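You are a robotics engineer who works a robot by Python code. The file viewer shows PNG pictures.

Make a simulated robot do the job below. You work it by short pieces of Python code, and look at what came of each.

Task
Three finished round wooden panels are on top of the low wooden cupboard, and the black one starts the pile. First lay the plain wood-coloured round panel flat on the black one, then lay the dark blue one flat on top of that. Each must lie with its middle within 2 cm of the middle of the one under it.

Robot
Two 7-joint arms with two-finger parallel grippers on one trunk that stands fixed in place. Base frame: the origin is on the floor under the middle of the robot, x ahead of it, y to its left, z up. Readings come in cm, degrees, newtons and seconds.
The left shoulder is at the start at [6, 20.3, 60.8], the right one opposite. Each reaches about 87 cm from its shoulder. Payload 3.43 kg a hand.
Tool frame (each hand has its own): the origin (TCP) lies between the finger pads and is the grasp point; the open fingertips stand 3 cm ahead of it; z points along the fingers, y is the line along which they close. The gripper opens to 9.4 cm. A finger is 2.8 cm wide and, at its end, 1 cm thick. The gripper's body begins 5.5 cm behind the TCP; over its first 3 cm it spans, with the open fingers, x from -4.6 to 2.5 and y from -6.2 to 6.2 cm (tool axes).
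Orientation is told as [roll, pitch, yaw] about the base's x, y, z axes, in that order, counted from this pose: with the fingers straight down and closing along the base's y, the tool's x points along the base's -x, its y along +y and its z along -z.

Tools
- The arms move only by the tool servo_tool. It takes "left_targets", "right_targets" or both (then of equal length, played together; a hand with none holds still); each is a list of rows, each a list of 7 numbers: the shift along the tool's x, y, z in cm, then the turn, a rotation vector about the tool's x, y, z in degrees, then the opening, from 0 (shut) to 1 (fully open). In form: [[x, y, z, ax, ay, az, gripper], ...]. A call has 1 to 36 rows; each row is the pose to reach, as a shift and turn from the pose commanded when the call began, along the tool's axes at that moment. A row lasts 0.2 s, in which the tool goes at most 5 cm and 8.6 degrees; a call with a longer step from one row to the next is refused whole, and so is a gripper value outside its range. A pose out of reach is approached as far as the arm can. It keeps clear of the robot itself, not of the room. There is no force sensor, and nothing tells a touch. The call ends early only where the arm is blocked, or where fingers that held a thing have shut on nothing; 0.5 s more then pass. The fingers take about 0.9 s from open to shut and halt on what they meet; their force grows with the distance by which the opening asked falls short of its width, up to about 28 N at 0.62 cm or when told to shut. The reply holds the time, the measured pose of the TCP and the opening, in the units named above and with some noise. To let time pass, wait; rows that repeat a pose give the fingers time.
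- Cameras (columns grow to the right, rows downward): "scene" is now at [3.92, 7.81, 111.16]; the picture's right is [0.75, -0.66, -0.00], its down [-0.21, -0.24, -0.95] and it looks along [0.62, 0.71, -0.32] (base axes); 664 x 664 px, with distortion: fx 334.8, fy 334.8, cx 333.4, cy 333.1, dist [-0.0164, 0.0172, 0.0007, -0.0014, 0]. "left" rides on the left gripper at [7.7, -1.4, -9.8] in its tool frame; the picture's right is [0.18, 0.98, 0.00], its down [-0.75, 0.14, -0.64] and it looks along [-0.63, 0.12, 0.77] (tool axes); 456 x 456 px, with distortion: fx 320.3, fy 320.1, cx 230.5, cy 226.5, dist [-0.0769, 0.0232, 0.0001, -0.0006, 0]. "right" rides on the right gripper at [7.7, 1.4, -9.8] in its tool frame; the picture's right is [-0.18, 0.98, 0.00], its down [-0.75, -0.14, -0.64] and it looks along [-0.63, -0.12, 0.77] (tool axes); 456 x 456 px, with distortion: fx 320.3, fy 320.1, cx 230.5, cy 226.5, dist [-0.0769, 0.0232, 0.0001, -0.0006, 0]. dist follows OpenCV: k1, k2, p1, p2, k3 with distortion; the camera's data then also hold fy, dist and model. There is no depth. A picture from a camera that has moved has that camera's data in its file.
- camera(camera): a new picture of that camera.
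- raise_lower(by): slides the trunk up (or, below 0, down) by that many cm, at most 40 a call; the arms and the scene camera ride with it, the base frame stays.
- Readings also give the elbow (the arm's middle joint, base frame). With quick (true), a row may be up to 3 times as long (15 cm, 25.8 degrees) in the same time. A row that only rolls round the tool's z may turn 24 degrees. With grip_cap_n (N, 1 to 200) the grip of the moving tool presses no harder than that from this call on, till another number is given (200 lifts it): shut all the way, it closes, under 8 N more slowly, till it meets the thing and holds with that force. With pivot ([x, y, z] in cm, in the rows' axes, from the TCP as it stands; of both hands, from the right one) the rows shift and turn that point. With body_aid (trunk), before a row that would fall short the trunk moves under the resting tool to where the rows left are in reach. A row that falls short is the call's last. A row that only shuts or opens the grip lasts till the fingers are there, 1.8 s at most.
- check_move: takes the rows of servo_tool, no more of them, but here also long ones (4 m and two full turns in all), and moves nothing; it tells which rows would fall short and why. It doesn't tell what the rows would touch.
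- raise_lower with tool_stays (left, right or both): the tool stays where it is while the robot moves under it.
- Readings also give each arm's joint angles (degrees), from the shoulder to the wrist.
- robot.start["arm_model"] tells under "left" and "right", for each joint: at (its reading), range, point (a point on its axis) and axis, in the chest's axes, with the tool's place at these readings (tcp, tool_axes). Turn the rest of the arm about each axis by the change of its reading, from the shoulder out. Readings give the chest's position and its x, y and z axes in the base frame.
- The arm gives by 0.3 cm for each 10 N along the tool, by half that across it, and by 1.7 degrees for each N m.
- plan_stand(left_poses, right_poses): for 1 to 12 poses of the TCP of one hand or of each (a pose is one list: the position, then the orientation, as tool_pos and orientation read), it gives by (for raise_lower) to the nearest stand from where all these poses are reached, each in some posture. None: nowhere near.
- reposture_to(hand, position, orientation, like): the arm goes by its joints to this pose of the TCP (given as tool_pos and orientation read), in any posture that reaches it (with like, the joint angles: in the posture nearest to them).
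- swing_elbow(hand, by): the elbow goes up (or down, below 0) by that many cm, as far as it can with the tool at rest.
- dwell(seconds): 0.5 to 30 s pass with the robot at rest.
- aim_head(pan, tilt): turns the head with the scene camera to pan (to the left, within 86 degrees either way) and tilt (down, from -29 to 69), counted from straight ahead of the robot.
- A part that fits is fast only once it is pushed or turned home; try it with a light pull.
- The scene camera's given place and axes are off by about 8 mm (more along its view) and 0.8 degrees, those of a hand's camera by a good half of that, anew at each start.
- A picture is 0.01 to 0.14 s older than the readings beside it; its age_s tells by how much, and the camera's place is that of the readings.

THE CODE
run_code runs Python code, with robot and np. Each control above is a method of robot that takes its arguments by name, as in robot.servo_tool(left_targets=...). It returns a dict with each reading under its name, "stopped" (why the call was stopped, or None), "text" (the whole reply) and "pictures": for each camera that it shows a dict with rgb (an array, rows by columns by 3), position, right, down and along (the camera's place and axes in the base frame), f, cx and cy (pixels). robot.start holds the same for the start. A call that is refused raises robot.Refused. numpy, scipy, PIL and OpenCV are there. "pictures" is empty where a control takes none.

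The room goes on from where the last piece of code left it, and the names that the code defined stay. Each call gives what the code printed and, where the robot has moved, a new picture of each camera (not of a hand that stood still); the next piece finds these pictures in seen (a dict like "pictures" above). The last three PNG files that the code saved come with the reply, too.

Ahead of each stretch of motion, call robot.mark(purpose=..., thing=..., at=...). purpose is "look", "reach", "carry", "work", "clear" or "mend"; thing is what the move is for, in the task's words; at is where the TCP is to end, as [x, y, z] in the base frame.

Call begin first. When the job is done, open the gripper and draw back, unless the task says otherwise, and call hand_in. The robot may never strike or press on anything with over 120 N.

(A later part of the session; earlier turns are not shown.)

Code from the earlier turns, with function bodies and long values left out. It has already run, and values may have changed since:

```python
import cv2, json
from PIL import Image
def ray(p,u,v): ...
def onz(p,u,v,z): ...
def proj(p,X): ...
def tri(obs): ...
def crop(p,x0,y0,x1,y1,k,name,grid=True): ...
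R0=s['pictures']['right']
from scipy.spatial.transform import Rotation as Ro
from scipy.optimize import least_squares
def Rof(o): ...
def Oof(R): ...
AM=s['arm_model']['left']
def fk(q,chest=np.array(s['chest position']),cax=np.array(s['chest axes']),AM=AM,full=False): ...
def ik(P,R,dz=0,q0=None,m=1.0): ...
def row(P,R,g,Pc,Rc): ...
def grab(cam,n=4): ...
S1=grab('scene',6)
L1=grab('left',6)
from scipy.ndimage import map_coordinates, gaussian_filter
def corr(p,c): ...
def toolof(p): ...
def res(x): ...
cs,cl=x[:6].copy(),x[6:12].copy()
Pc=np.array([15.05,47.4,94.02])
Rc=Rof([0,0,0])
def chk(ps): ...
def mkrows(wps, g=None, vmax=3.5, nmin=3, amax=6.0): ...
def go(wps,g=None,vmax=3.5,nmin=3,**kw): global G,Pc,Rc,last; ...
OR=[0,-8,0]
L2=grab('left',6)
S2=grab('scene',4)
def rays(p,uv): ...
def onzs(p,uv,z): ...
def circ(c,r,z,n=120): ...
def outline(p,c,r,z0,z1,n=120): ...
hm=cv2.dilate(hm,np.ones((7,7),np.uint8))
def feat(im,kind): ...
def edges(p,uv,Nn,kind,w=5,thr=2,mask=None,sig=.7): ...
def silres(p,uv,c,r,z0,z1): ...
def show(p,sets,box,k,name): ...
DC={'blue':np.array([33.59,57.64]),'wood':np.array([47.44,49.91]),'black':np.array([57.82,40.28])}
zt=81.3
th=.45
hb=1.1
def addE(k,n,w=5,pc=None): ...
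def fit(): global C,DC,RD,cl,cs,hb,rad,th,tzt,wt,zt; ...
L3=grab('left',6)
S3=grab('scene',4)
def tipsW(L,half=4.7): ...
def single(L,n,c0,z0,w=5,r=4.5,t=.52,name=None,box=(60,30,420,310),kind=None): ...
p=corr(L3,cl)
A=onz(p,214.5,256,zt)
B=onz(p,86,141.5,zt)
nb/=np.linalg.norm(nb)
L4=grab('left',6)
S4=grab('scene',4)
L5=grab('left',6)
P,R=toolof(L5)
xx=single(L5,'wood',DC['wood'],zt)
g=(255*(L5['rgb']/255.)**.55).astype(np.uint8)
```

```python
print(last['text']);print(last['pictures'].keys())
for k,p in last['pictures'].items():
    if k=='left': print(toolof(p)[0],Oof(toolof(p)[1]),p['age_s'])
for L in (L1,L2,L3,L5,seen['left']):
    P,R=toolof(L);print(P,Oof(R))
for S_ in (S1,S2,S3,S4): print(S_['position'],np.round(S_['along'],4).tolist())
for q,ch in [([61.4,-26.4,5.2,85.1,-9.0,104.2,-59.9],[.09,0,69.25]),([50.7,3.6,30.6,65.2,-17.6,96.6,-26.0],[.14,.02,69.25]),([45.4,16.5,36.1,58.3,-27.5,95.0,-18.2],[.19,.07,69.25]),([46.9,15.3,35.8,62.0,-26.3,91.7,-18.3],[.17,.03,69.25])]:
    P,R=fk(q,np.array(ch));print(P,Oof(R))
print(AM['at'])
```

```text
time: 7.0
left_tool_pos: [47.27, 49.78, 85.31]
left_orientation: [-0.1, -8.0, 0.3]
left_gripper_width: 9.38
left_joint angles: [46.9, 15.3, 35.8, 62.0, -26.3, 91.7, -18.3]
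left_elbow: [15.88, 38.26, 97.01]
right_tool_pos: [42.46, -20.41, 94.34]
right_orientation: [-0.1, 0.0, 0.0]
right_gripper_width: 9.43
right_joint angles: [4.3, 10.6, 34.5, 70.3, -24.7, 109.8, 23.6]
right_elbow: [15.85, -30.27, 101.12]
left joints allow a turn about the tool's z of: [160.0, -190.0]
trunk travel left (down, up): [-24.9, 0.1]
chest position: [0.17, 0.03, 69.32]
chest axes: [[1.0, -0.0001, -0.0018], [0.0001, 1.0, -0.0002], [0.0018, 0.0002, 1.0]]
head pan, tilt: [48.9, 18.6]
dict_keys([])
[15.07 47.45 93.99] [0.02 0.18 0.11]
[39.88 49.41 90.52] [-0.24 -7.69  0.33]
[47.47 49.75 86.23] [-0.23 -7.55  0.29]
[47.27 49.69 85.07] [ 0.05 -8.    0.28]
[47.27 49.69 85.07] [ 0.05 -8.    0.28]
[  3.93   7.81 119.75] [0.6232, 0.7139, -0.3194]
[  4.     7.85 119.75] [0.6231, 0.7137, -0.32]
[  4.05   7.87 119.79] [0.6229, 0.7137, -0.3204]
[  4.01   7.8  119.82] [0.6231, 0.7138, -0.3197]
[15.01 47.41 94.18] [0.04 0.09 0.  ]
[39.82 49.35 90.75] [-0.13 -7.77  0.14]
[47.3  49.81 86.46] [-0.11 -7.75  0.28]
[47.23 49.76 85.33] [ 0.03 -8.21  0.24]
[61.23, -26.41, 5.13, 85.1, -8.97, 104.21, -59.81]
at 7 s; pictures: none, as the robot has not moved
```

```python
def rect(p,z,x0=40,x1=58,y0=41,y1=60,res=.04):
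    xs=np.arange(x0,x1,res);ys=np.arange(y0,y1,res)
    X,Y=np.meshgrid(xs,ys,indexing='ij');uv=proj(p,np.c_[X.ravel(),Y.ravel(),np.full(X.size,z)]).reshape(*X.shape,2).astype(np.float32)
    im=cv2.remap(p['rgb'],uv[...,0],uv[...,1],cv2.INTER_CUBIC)
    m=cv2.remap(1-cv2.dilate(hm,np.ones((25,25),np.uint8)),uv[...,0],uv[...,1],cv2.INTER_NEAREST) if p['rgb'].shape[0]==456 else np.ones(X.shape,np.uint8)
    return im,cv2.erode(m,np.ones((25,25),np.uint8)),X,Y
def hp(im):
    g=np.log(im.astype(np.float32).mean(2)+5);return (gaussian_filter(g,1.5)-gaussian_filter(g,8)).astype(np.float32)
for nm,z in (('table',81.55),('disc',82.07)):
    a,ma,X,Y=rect(corr(L3,cl),z);b,mb,_,_=rect(corr(L5,cl),z)
    rr=np.hypot(X-47.25,Y-49.78)
    m=(ma*mb>0)&((rr>5.8)&(Y-X>-5) if nm=='table' else (rr<4.0)&(abs(Y-49.78)<3))
    W=np.eye(2,3,dtype=np.float32)
    cc,W=cv2.findTransformECC(hp(a),hp(b),W,cv2.MOTION_EUCLIDEAN,(3,200,1e-7),m.astype(np.uint8),1)
    c=np.array([(49.78-41)/.04,(47.25-40)/.04,1]);print(nm,cc,'shift y,x',(W@c-c[:2])*.04,'rot',np.degrees(W[1,0]))
Image.fromarray(np.hstack([a,b])).resize((1425,675)).save('a.png')
crop(S4,325,375,400,425,16,'b.png')
```

```text
table 0.7916090423297923 shift y,x [-0.16  0.03] rot -0.0323098
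disc 0.8662763718920572 shift y,x [-0.11 -0.16] rot 0.20811024
at 7 s; pictures: a.png, b.png
```

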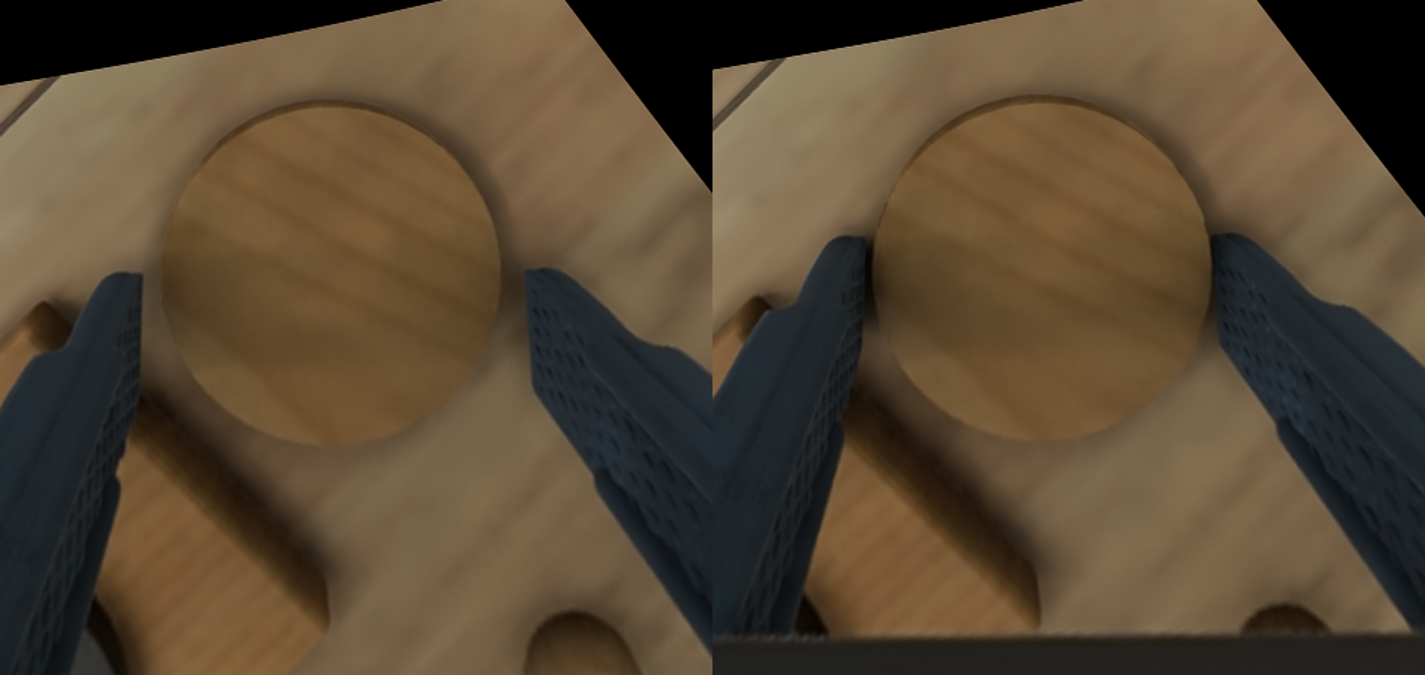

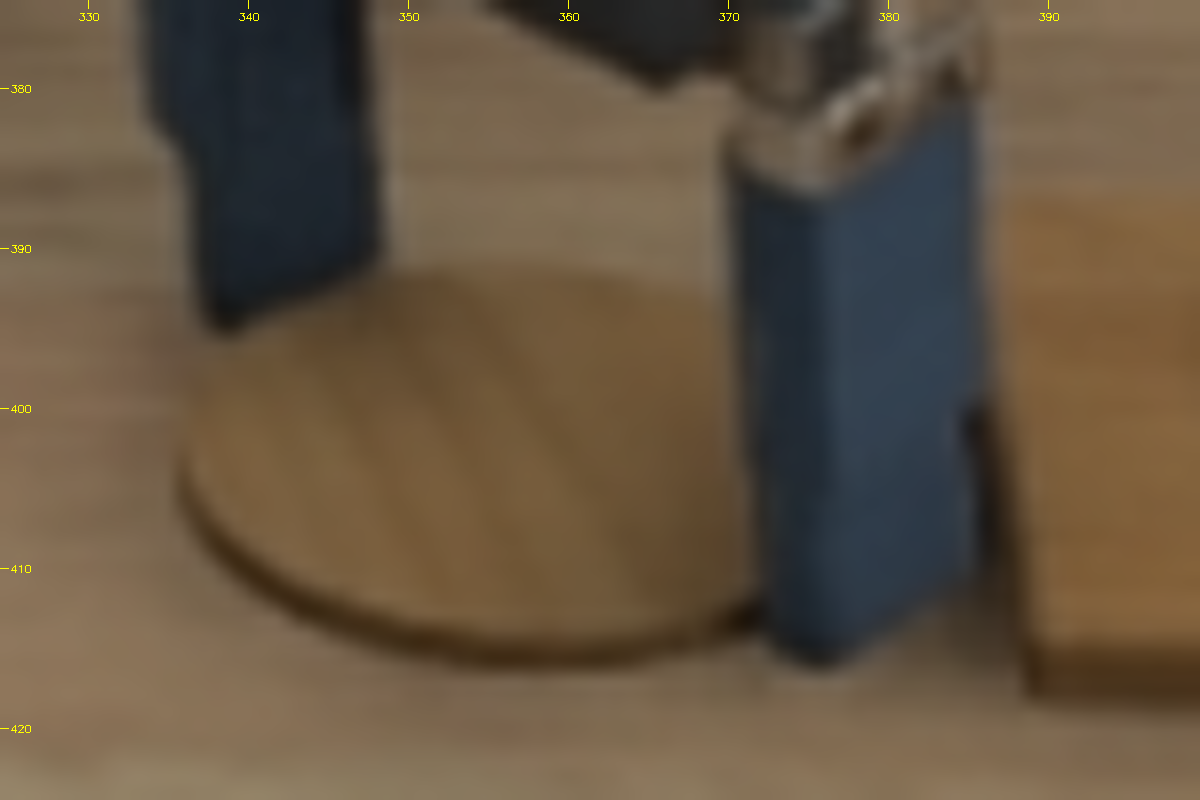

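```python
robot.mark(purpose='mend',thing='plain wood-coloured round panel',at=[47.35,49.9,84.7])
r=go([([47.35,49.82,85.1],OR),([47.35,49.9,85.3],OR)],vmax=1,nmin=3)
L6=grab('left',6);P,R=toolof(L6);print(P,Oof(R))
xx=single(L6,'wood',DC['wood'],zt);print(tipsW(L6)-xx)
def gaps(L,name='a.png',gam=.55):
    g=(255*(L['rgb']/255.)**gam).astype(np.uint8)
    crop(g,105,120,185,210,8,'/tmp/g1.png');crop(g,295,150,375,240,8,'/tmp/g2.png')
    Image.fromarray(np.hstack([np.array(Image.open('/tmp/g1.png')),np.array(Image.open('/tmp/g2.png'))])).save(name)
gaps(L6);print(r['chest axes'])
```

```text
cmd [47.35 49.9  85.3 ] [ 0. -8.  0.] | got [47.25, 49.99, 85.49] [-0.2, -7.8, 0.2] 9.39 [46.3, 15.9, 35.6, 60.4, -26.7, 93.1, -18.6] [0.18, 0.06, 69.3] None
[47.2  49.99 85.46] [-0.11 -7.72  0.4 ]
wood centre/bottom [47.16 49.85 81.62] n 107 rms 0.84
[[-0.86 -4.56  0.69]
 [ 1.8  -4.54  1.05]
 [-0.92  4.84  0.67]
 [ 1.74  4.85  1.03]]
[[1.0, 0.0001, -0.002], [-0.0001, 1.0, -0.0008], [0.002, 0.0008, 1.0]]
at 8 s; pictures: scene, left, g1.png, g2.png, a.png
```

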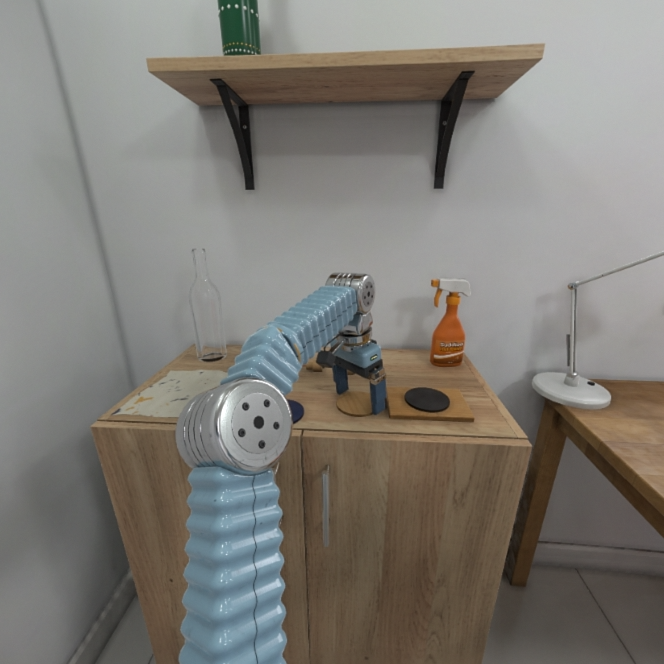

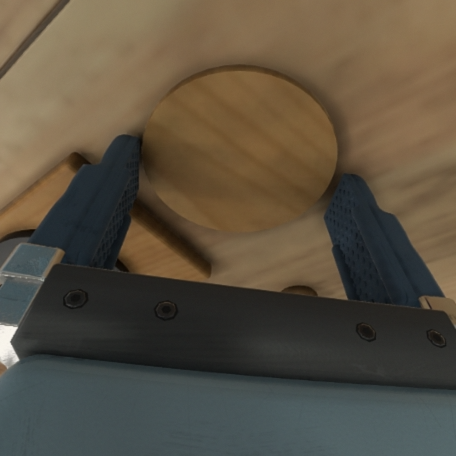

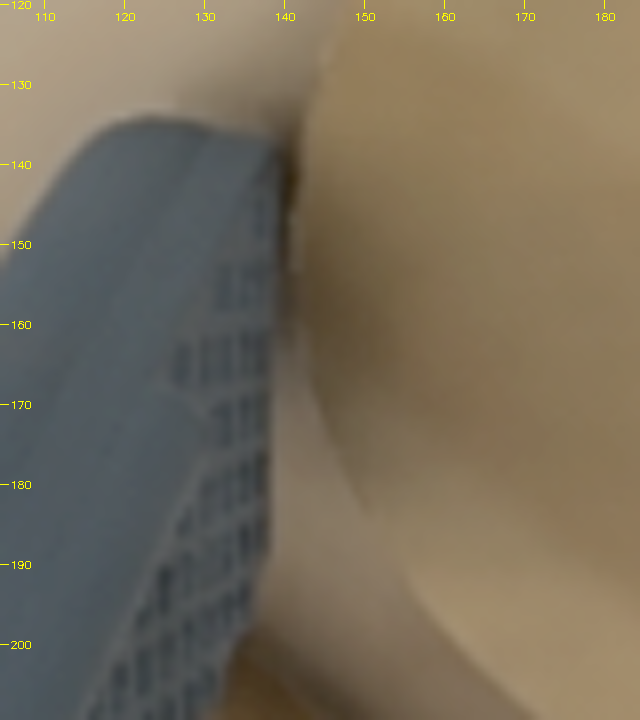

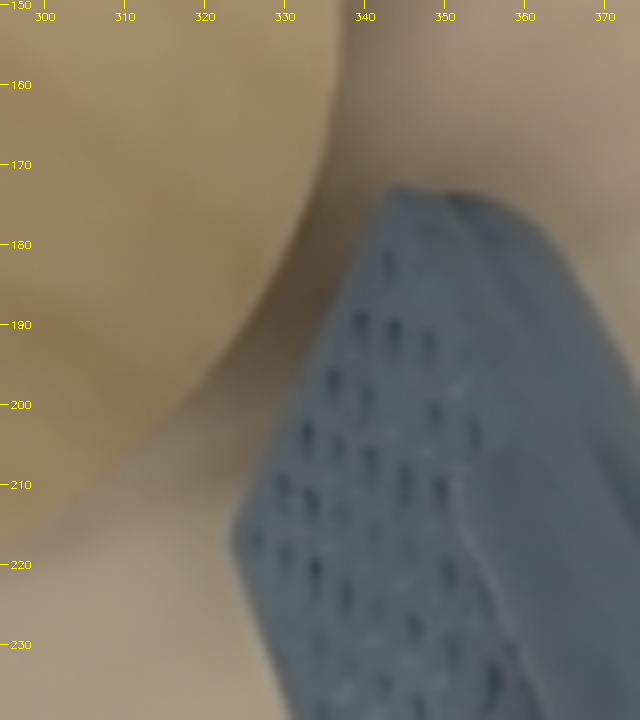

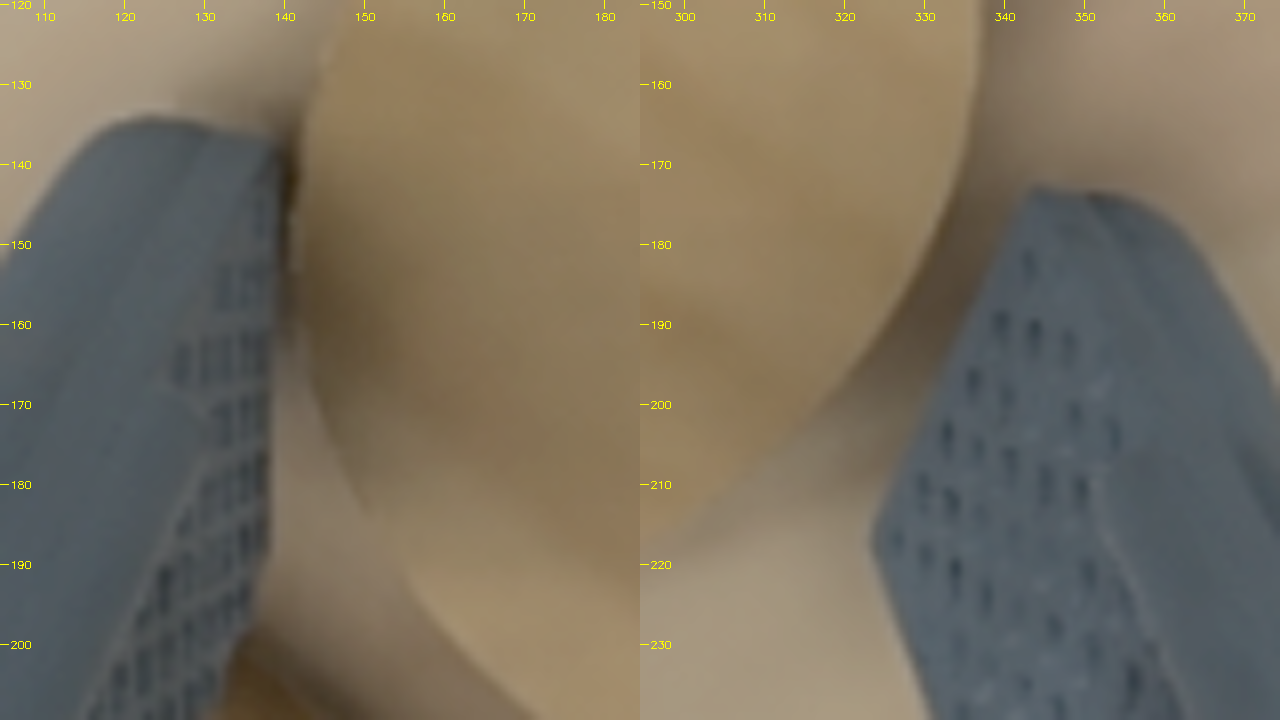

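```python
def gaps(L,name='a.png',gam=.55):
    g=(255*(L['rgb']/255.)**gam).astype(np.uint8)
    Image.fromarray(cv2.resize(np.hstack([g[120:210,105:185],g[150:240,295:375]]),None,fx=8,fy=8,interpolation=cv2.INTER_CUBIC)).save(name)
robot.mark(purpose='reach',thing='plain wood-coloured round panel',at=[47.4,49.83,84.65])
r=go([([47.38,49.83,85.1],OR),([47.4,49.83,84.65],OR)],vmax=1,nmin=4)
L7=grab('left',6);P,R=toolof(L7);print(P,Oof(R))
xx=single(L7,'wood',DC['wood'],zt);print(tipsW(L7)-xx)
gaps(L7);print(r['chest axes'])
```

```text
cmd [47.4  49.83 84.65] [ 0. -8.  0.] | got [47.37, 49.74, 85.04] [0.1, -7.8, 0.2] 9.36 [46.5, 15.5, 35.5, 61.8, -26.4, 92.0, -18.3] [0.16, 0.04, 69.32] None
[47.23 49.77 85.07] [ 0.1  -7.93  0.32]
wood centre/bottom [47.13 49.83 81.61] n 101 rms 0.88
[[-0.79 -4.76  0.3 ]
 [ 1.87 -4.75  0.67]
 [-0.85  4.64  0.31]
 [ 1.82  4.65  0.68]]
[[1.0, 0.0, -0.0017], [0.0, 1.0, -0.0005], [0.0017, 0.0005, 1.0]]
at 9 s; pictures: scene, left, a.png
```

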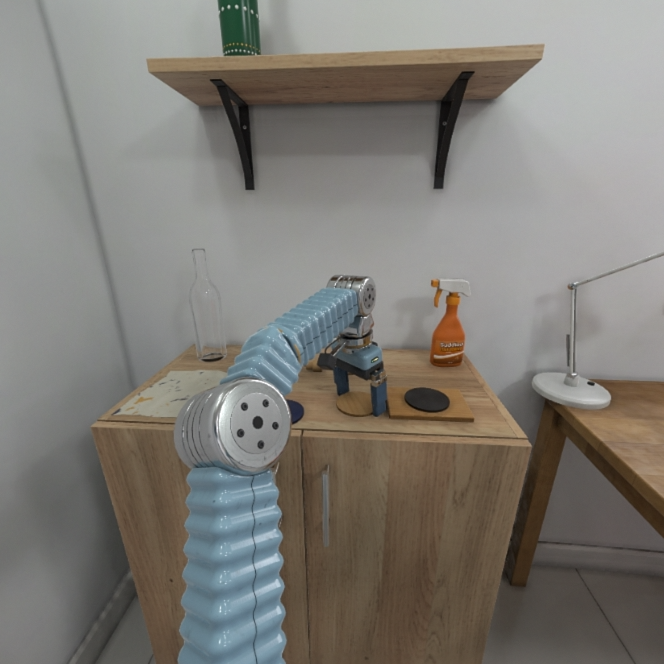

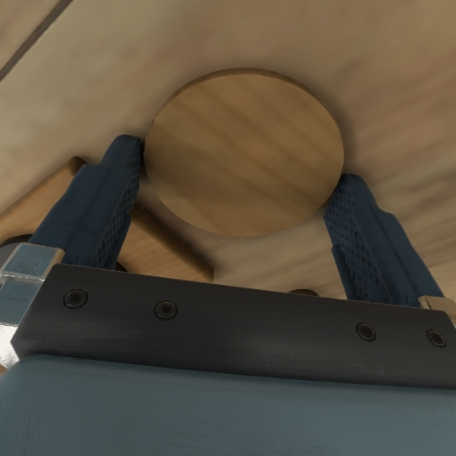

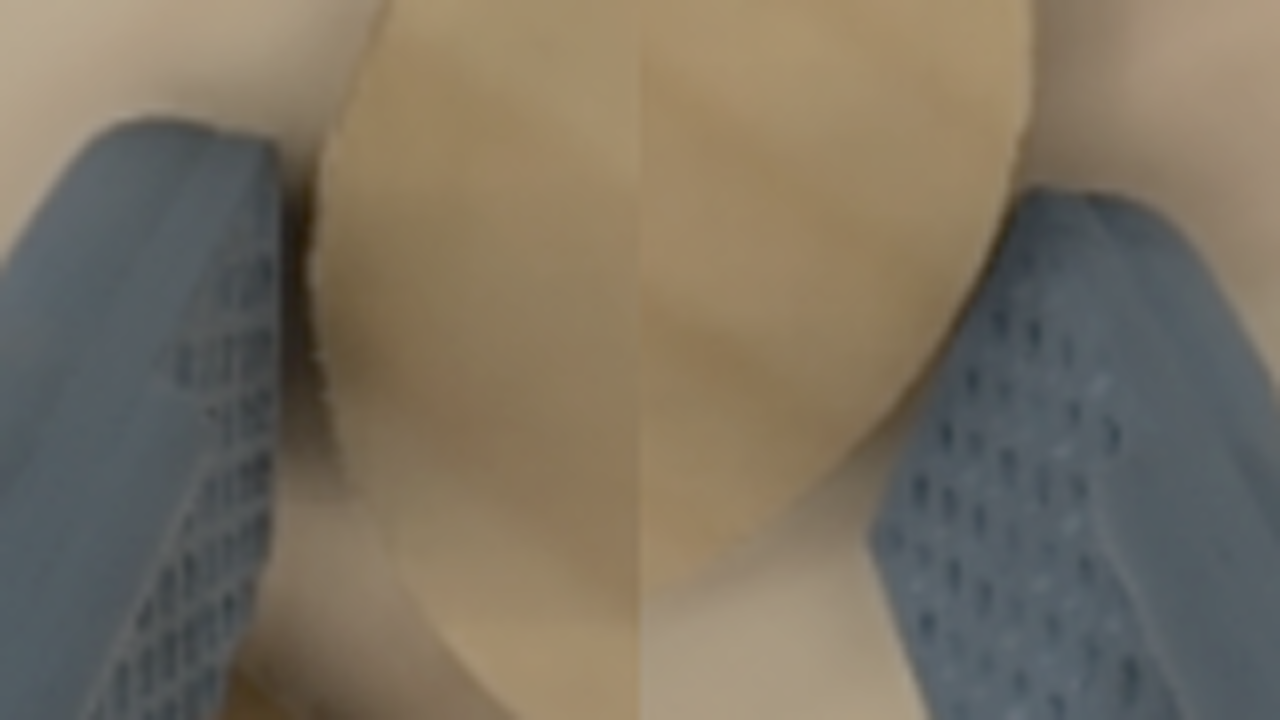

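```python
S7=grab('scene',12)
p=corr(S7,cs);pl=corr(L7,cl);P,R=toolof(L7)
# align scene picture on the wood panel as seen from the hand camera
uv,Nn,near=outline(p,xx[:2],4.5,xx[2],xx[2]+.52)
m=np.zeros((664,664),np.uint8);m[360:420,369:390]=1;m[360:398,333:351]=1
e=edges(p,uv,Nn,'wood',2,1.5,m)
def f(y):
    return silres(p,e-y[:2],xx[:2],y[2],xx[2],xx[2]+.52)
so=least_squares(f,[0,0,4.5],loss='soft_l1',f_scale=.3);print(so.x,len(e));sh=so.x[:2]
ims=[]
for k in (1,1.027):
    K=14;x0,y0,x1,y1=328,375,395,423
    g=(255*(S7['rgb']/255.)**.6).astype(np.uint8)
    c=cv2.resize(np.ascontiguousarray(g[y0:y1,x0:x1]),None,fx=K,fy=K,interpolation=cv2.INTER_CUBIC)
    def px(X): return [tuple(((u+sh-[x0,y0]+.5)*K).round().astype(int).tolist()) for u in proj(p,X)]
    def W(t): return pl['position']+k*(P+np.array(t)@R.T-pl['position'])
    for sg in(-1,1):
        for yy,col in((4.7,(255,0,0)),(5.7,(255,255,0))):
            q=px(W([[wt,sg*yy,1.5],[wt,sg*yy,3],[-wt,sg*yy,3],[-wt,sg*yy,1.5]]))
            cv2.polylines(c,[np.array(q)],False,col,1)
    for u in uv: cv2.circle(c,tuple(((u+sh-[x0,y0]+.5)*K).round().astype(int).tolist()),1,(0,255,0),-1)
    ims.append(c)
Image.fromarray(np.vstack(ims)).save('a.png')
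g=(255*(R0['rgb']/255.)**.6).astype(np.uint8);crop(g,0,120,456,340,3,'b.png')
```

```text
[0.56 0.38 4.51] 60
at 9 s; pictures: a.png, b.png
```

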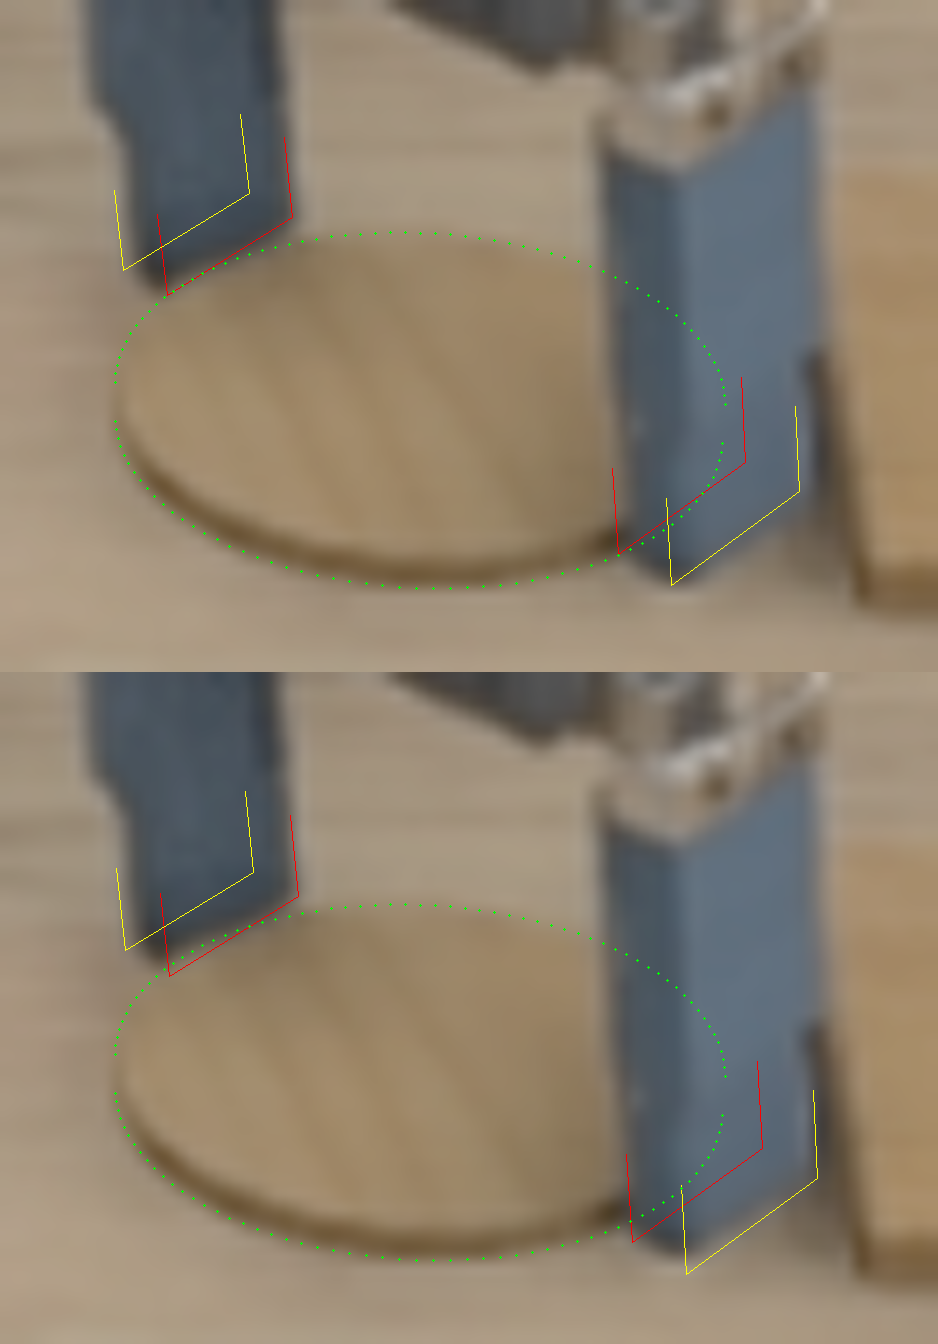

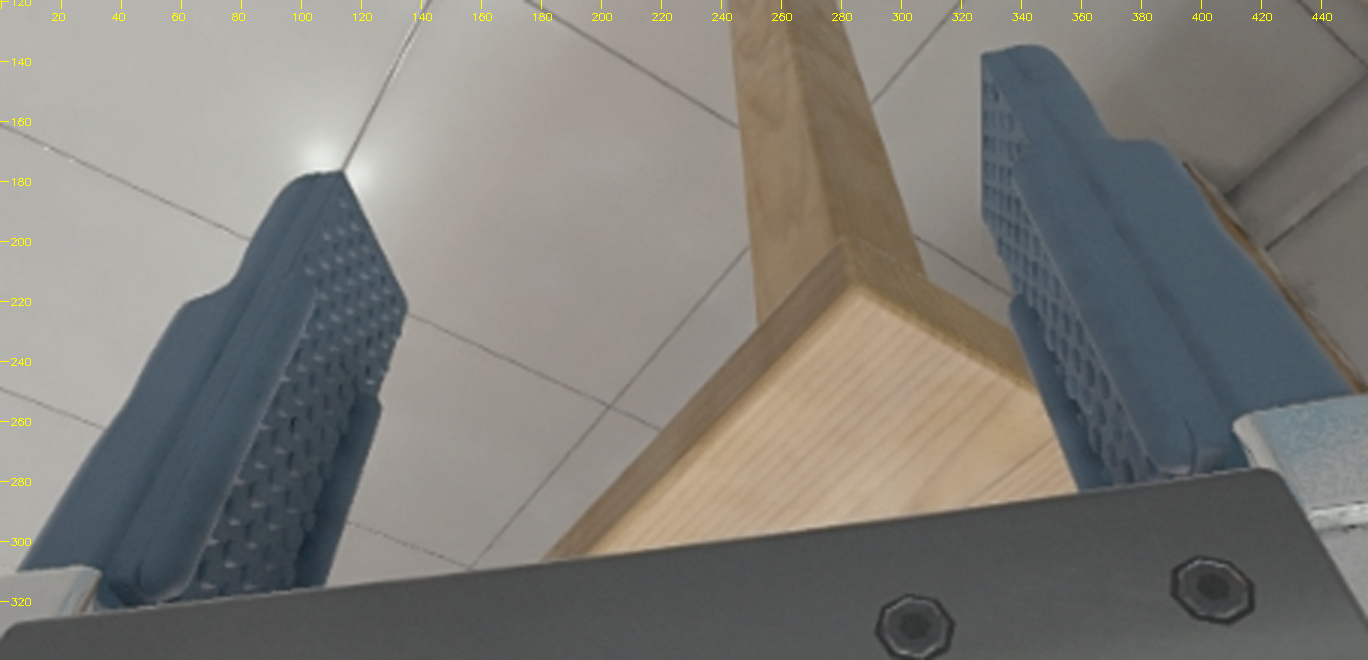

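```python
Pn=np.array([47.38,49.83,84.87])
rows=[row(Pn,Rc,1,Pc,Rc)]+[row(Pn,Rc,8.3/9.4,Pc,Rc)]
r=robot.servo_tool(left_targets=rows,grip_cap_n=15);Pc=Pn;G=8.3/9.4;print(r['text'])
L8=grab('left',6);P,R=toolof(L8);print(P,Oof(R))
xx=single(L8,'wood',DC['wood'],zt);print(tipsW(L8,r['left_gripper_width']/2)-xx)
gaps(L8)
```

```text
time: 9.6
left_tool_pos: [47.32, 49.78, 85.04]
left_orientation: [-0.1, -7.9, 0.3]
left_gripper_width: 8.87
left_joint angles: [46.5, 15.5, 35.5, 61.7, -26.4, 92.1, -18.3]
left_elbow: [15.68, 38.53, 97.47]
right_tool_pos: [42.46, -20.38, 94.35]
right_orientation: [-0.1, 0.0, 0.0]
right_gripper_width: 9.43
right_joint angles: [4.3, 10.6, 34.5, 70.2, -24.7, 109.9, 23.6]
right_elbow: [15.85, -30.27, 101.12]
left joints allow a turn about the tool's z of: [160.0, -190.0]
trunk travel left (down, up): [-24.9, 0.1]
chest position: [0.18, 0.05, 69.3]
chest axes: [[1.0, 0.0, -0.0019], [0.0, 1.0, -0.0006], [0.0019, 0.0006, 1.0]]
head pan, tilt: [48.9, 18.6]
[47.19 49.81 85.06] [ 0.11 -7.83  0.32]
wood centre/bottom [47.09 49.88 81.59] n 98 rms 0.80
[[-0.8  -4.5   0.31]
 [ 1.86 -4.49  0.67]
 [-0.85  4.37  0.32]
 [ 1.81  4.38  0.69]]
at 10 s; pictures: scene, left, a.png
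```

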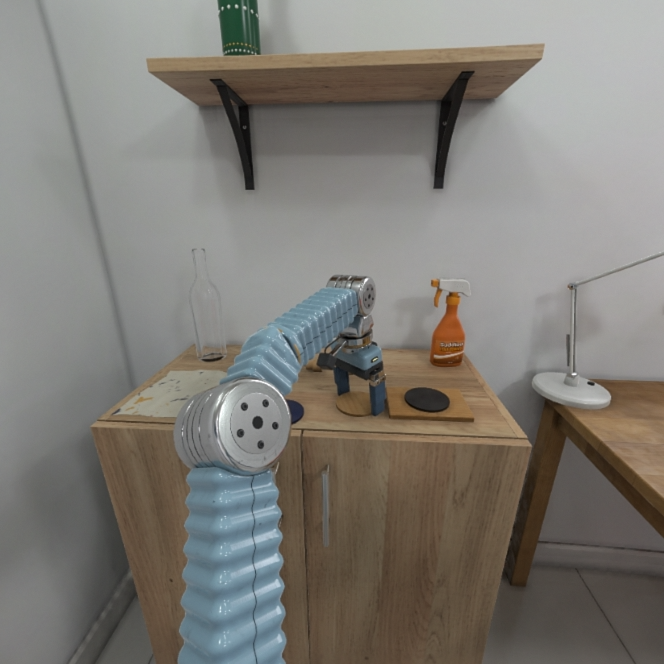

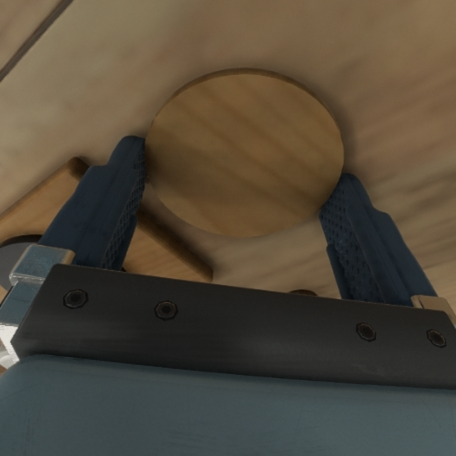

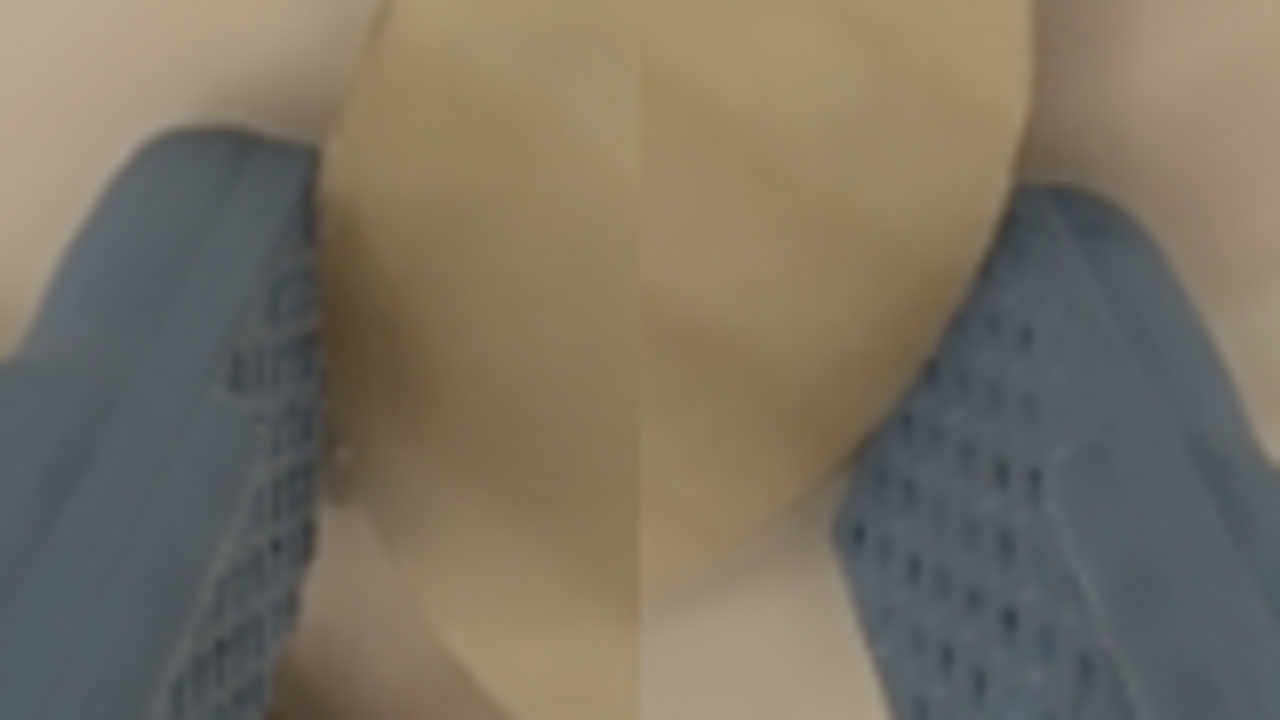

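```python
robot.mark(purpose='carry',thing='plain wood-coloured round panel',at=[57.8,40.27,86.65])
r=go([([47.38,49.83,87.2],OR),([49,48.3,88.3],OR),([55.8,42.1,88.2],OR),([57.8,40.27,87.5],OR)],vmax=2.2)
L9=grab('left',6);S9=grab('scene',6);P,R=toolof(L9);print(P,Oof(R))
xx=single(L9,'wood',P[:2]+[-.1,.06],P[2]-3.47);print(xx-P)
p=corr(L9,cl)
g=dict(p);g['rgb']=(255*(p['rgb']/255.)**.6).astype(np.uint8)
show(g,[outline(p,DC['black'],4.5,zt+hb,zt+hb+th)[0]],(60,20,420,290),4,'a.png')
crop(S9,380,340,490,430,10,'b.png')
```

```text
cmd [57.8  40.27 87.5 ] [ 0. -8.  0.] | got [57.7, 40.29, 87.76] [-0.1, -7.8, 0.3] 8.87 [17.3, 35.0, 32.6, 32.0, -41.2, 107.0, -7.8] [0.22, 0.04, 69.3] None
[57.64 40.24 87.7 ] [-0.05 -7.65  0.29]
wood centre/bottom [57.59 40.29 84.19] n 76 rms 0.50
[-0.05  0.06 -3.51]
at 12 s; pictures: scene, left, a.png, b.png
```

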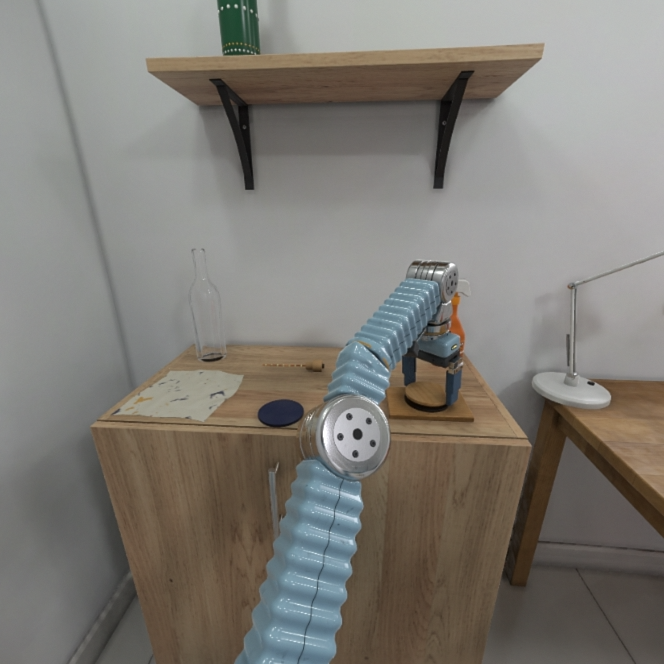

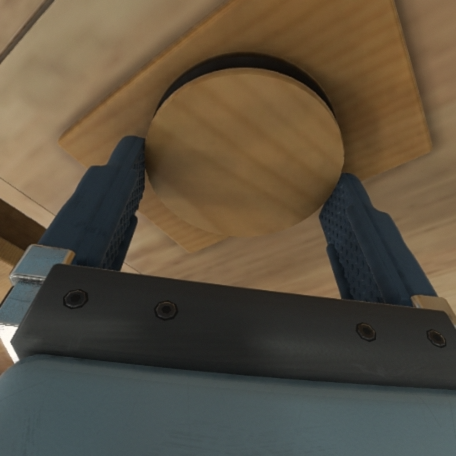

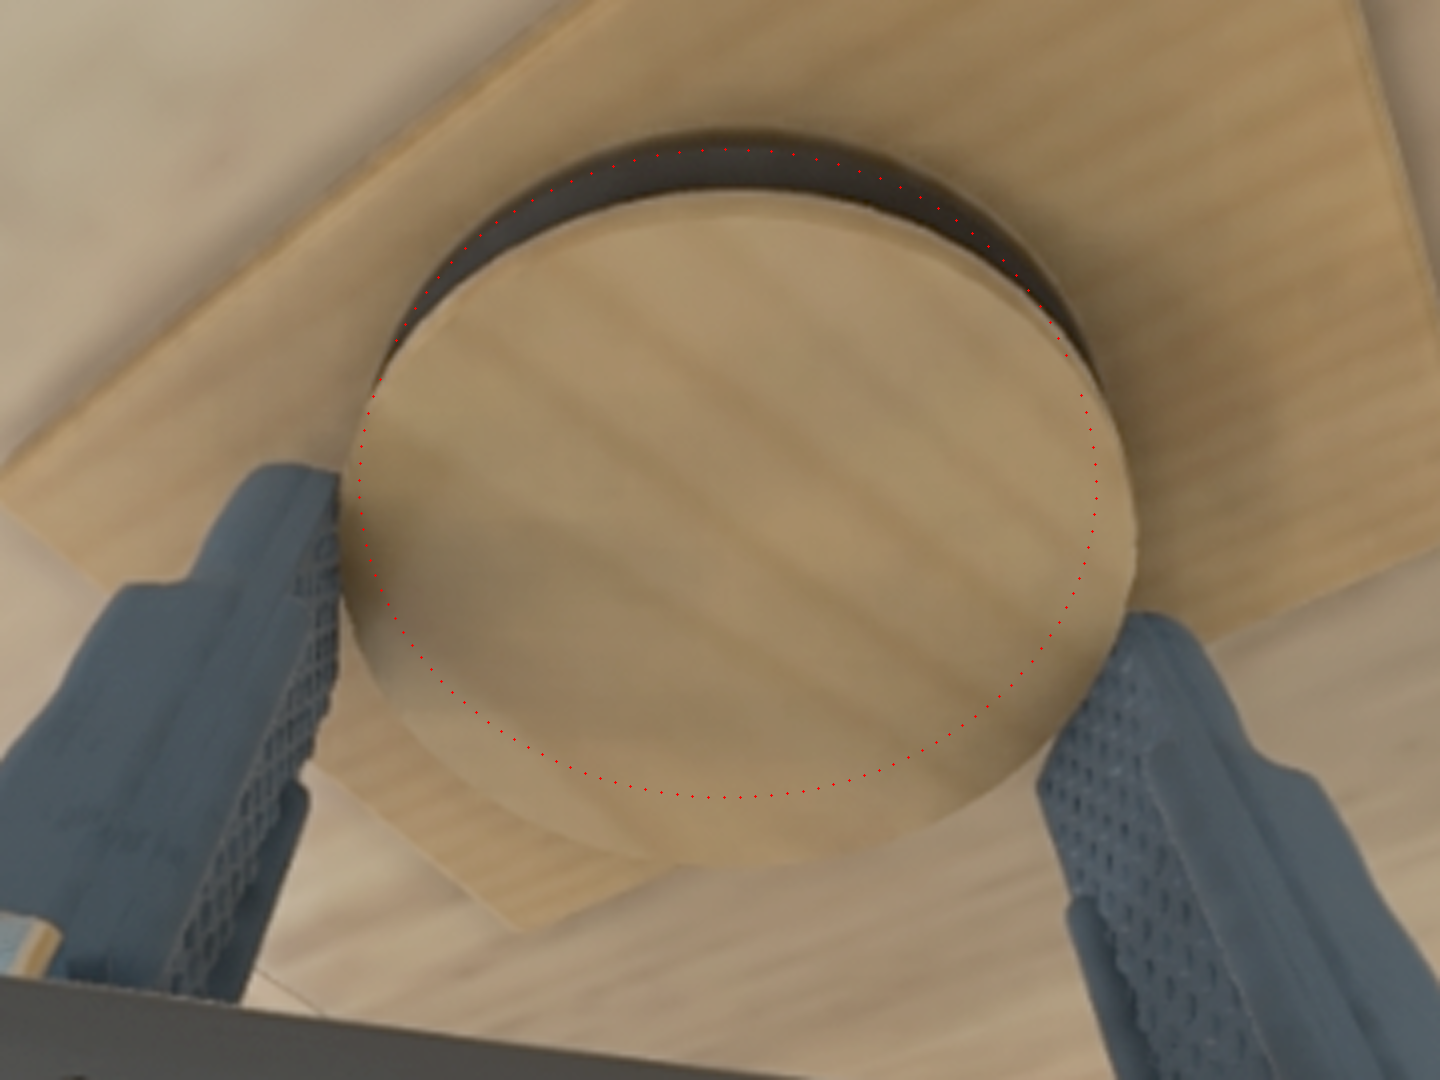

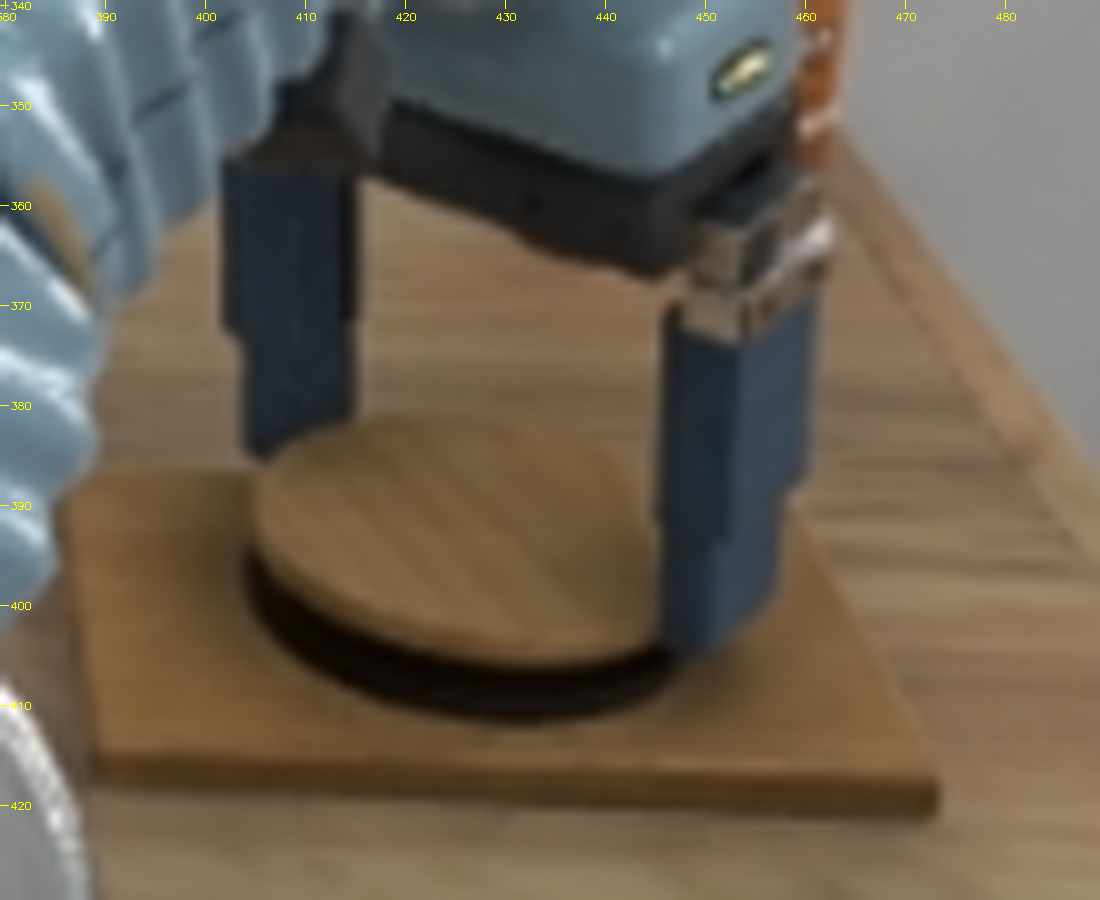

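```python
def nearedge(p,c,z,kind,w,mask,thr=4):
    uv,Nn,near=outline(p,c,4.5,z,z)
    X,N=circ(c,4.5,z);d=p['position'][:2]-X[:,:2];d/=np.linalg.norm(d,axis=1)[:,None]
    sel=(d*N).sum(1)>.25
    return edges(p,uv[sel],Nn[sel],kind,w,thr,mask)
def fit3(obs,x0):
    so=least_squares(lambda y:np.concatenate([silres(p,e,y[:2],4.5,y[2],y[2]) for p,e in obs]),x0,loss='soft_l1',f_scale=.5);return so.x
pl=corr(L9,cl);ps=corr(S9,cs);ms=np.zeros((664,664),np.uint8);ms[:,443:]=1
eb=[(pl,nearedge(pl,DC['black']-[.3,0],zt+hb,'dark',5,hm)),(ps,nearedge(ps,DC['black'],zt+hb,'dark',2.5,ms))]
ew=[(pl,nearedge(pl,xx[:2],xx[2],'lum',4,hm)),(ps,nearedge(ps,xx[:2],xx[2],'lum',2,ms))]
B=fit3(eb,np.r_[DC['black'],zt+hb]);Wd=fit3(ew,xx);print(B,Wd,B-Wd)
show(ps,[eb[1][1],ew[1][1]],(395,375,465,420),14,'a.png')
```

```text
[57.43 40.27 82.82] [57.52 40.28 84.18] [-0.09 -0.01 -1.36]
at 12 s; pictures: a.png
```

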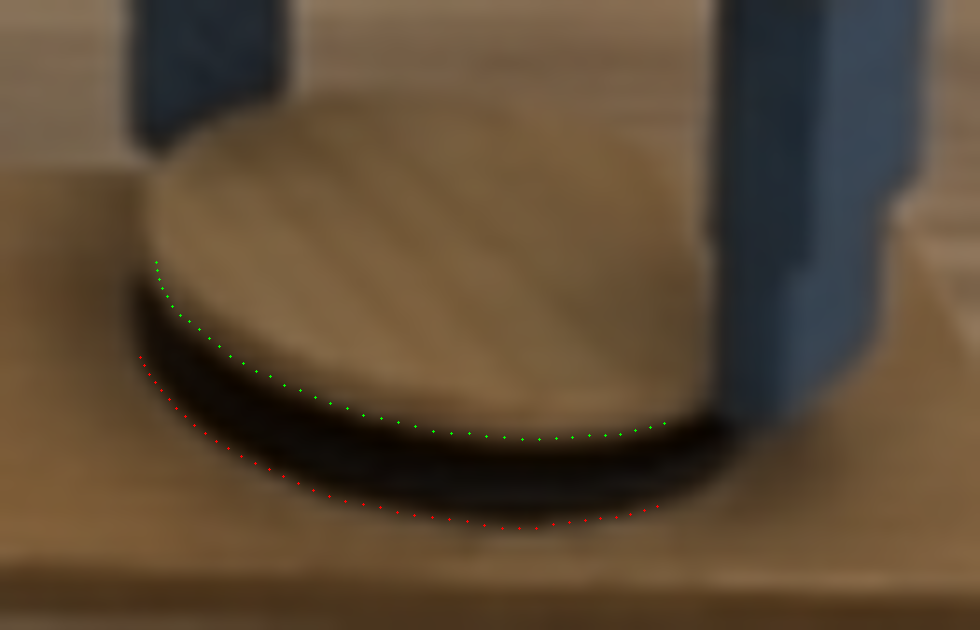

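```python
r=go([([57.75,40.29,86.6],OR)],vmax=1,nmin=3)
LA=grab('left',3);print(toolof(LA)[0])
robot.mark(purpose='clear',thing='plain wood-coloured round panel',at=[57.75,40.29,88.2])
r=robot.servo_tool(left_targets=[row(Pc,Rc,1,Pc,Rc)]);G=1.0;print(r['left_tool_pos'],r['left_gripper_width'],r['stopped'])
LB=grab('left',3)
Image.fromarray(cv2.resize(np.hstack([LA['rgb'][40:260,110:380],LB['rgb'][40:260,110:380]]),None,fx=3,fy=3,interpolation=cv2.INTER_CUBIC)).save('a.png')
```

```text
cmd [57.75 40.29 86.6 ] [ 0. -8.  0.] | got [57.73, 40.3, 86.95] [0.0, -8.0, 0.2] 8.87 [19.3, 33.3, 33.0, 36.8, -39.8, 104.2, -6.4] [0.2, 0.04, 69.31] None
[57.69 40.27 86.93]
[57.74, 40.32, 86.81] 9.38 None
at 14 s; pictures: scene, left, a.png
```

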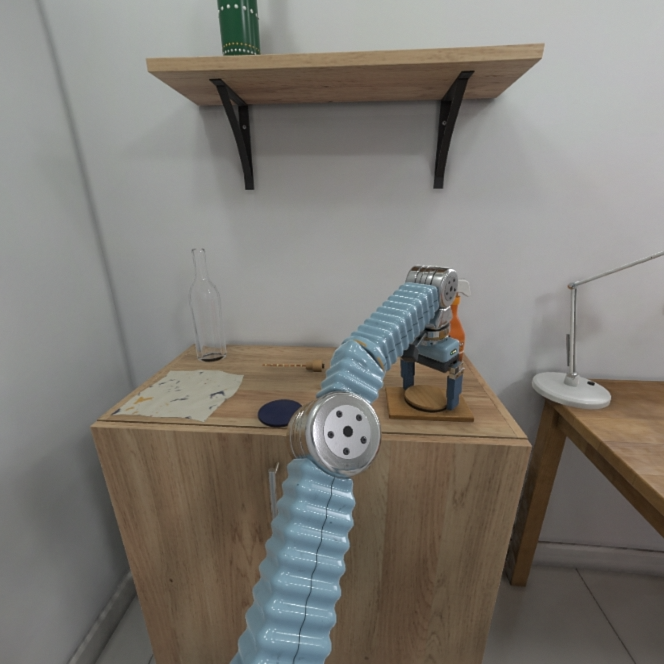

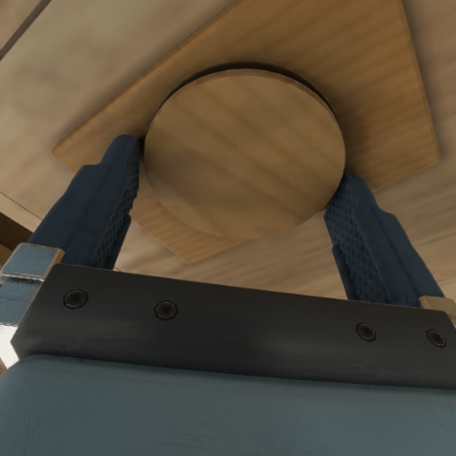

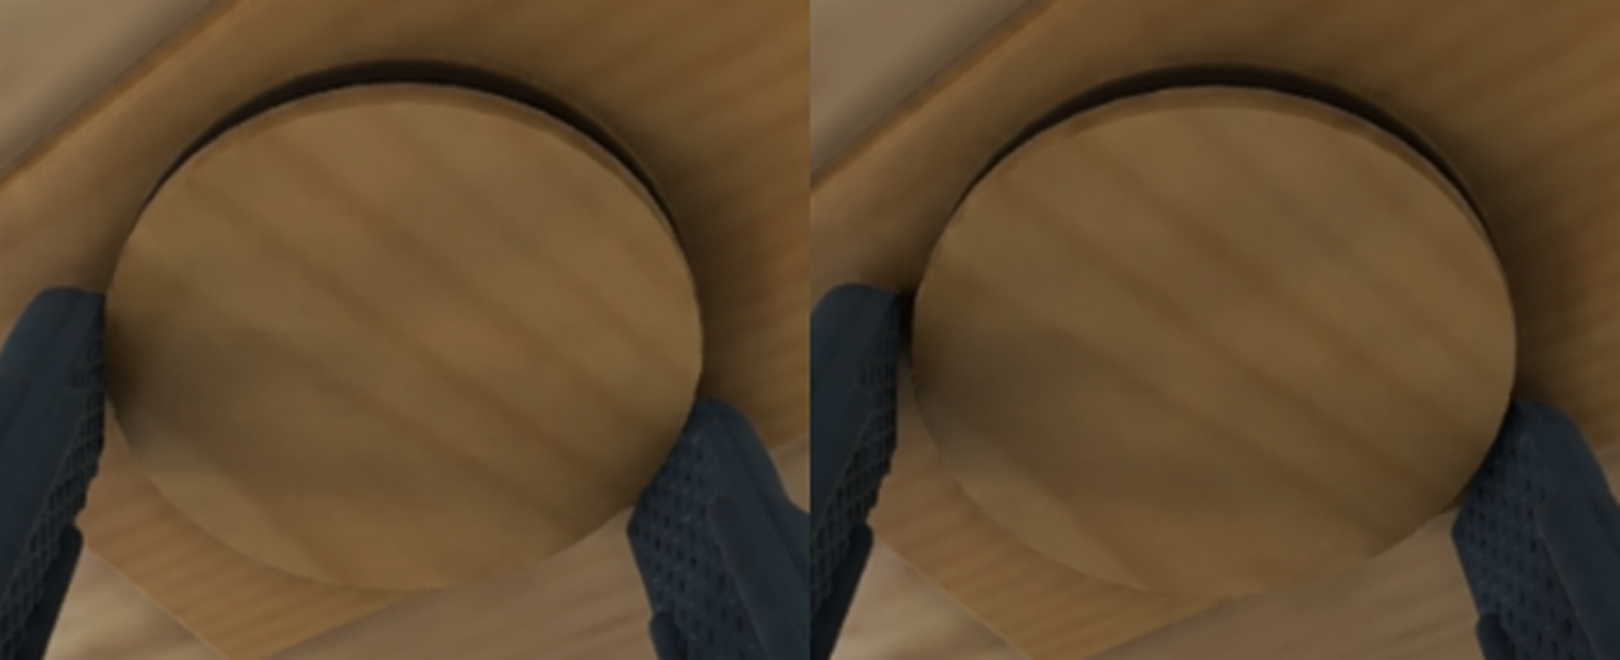

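```python
OB=[0,-8,20]
robot.mark(purpose='reach',thing='dark blue round panel',at=[33.5,57.4,84.9])
r=go([([57.75,40.29,88.1],OR),([55.5,41.9,88.9],[0,-8,2]),([37,55,87.8],[0,-8,18]),([33.5,57.4,85.9],OB)],vmax=3.5)
LC=grab('left',6);SC=grab('scene',6);P,R=toolof(LC);print(P,Oof(R))
xx=single(LC,'blue',DC['blue'],81.6,w=8,name='a.png')
Rz=Ro.from_euler('z',20,degrees=True).as_matrix();print((tipsW(LC)-xx)@Rz)
crop(SC,380,360,490,430,10,'b.png')
```

```text
cmd [33.5 57.4 85.9] [ 0. -8. 20.] | got [33.47, 57.36, 86.12] [-0.2, -8.0, 19.9] 9.38 [61.8, -0.6, 20.8, 73.2, -11.3, 86.4, -24.0] [0.15, 0.06, 69.27] None
[33.42 57.36 86.1 ] [-0.32 -7.82 19.82]
blue centre/bottom [33.41 57.37 81.68] n 120 rms 0.22
[[-0.94 -4.72  1.3 ]
 [ 1.72 -4.73  1.66]
 [-0.9   4.68  1.24]
 [ 1.76  4.67  1.61]]
at 18 s; pictures: scene, left, a.png, b.png
```

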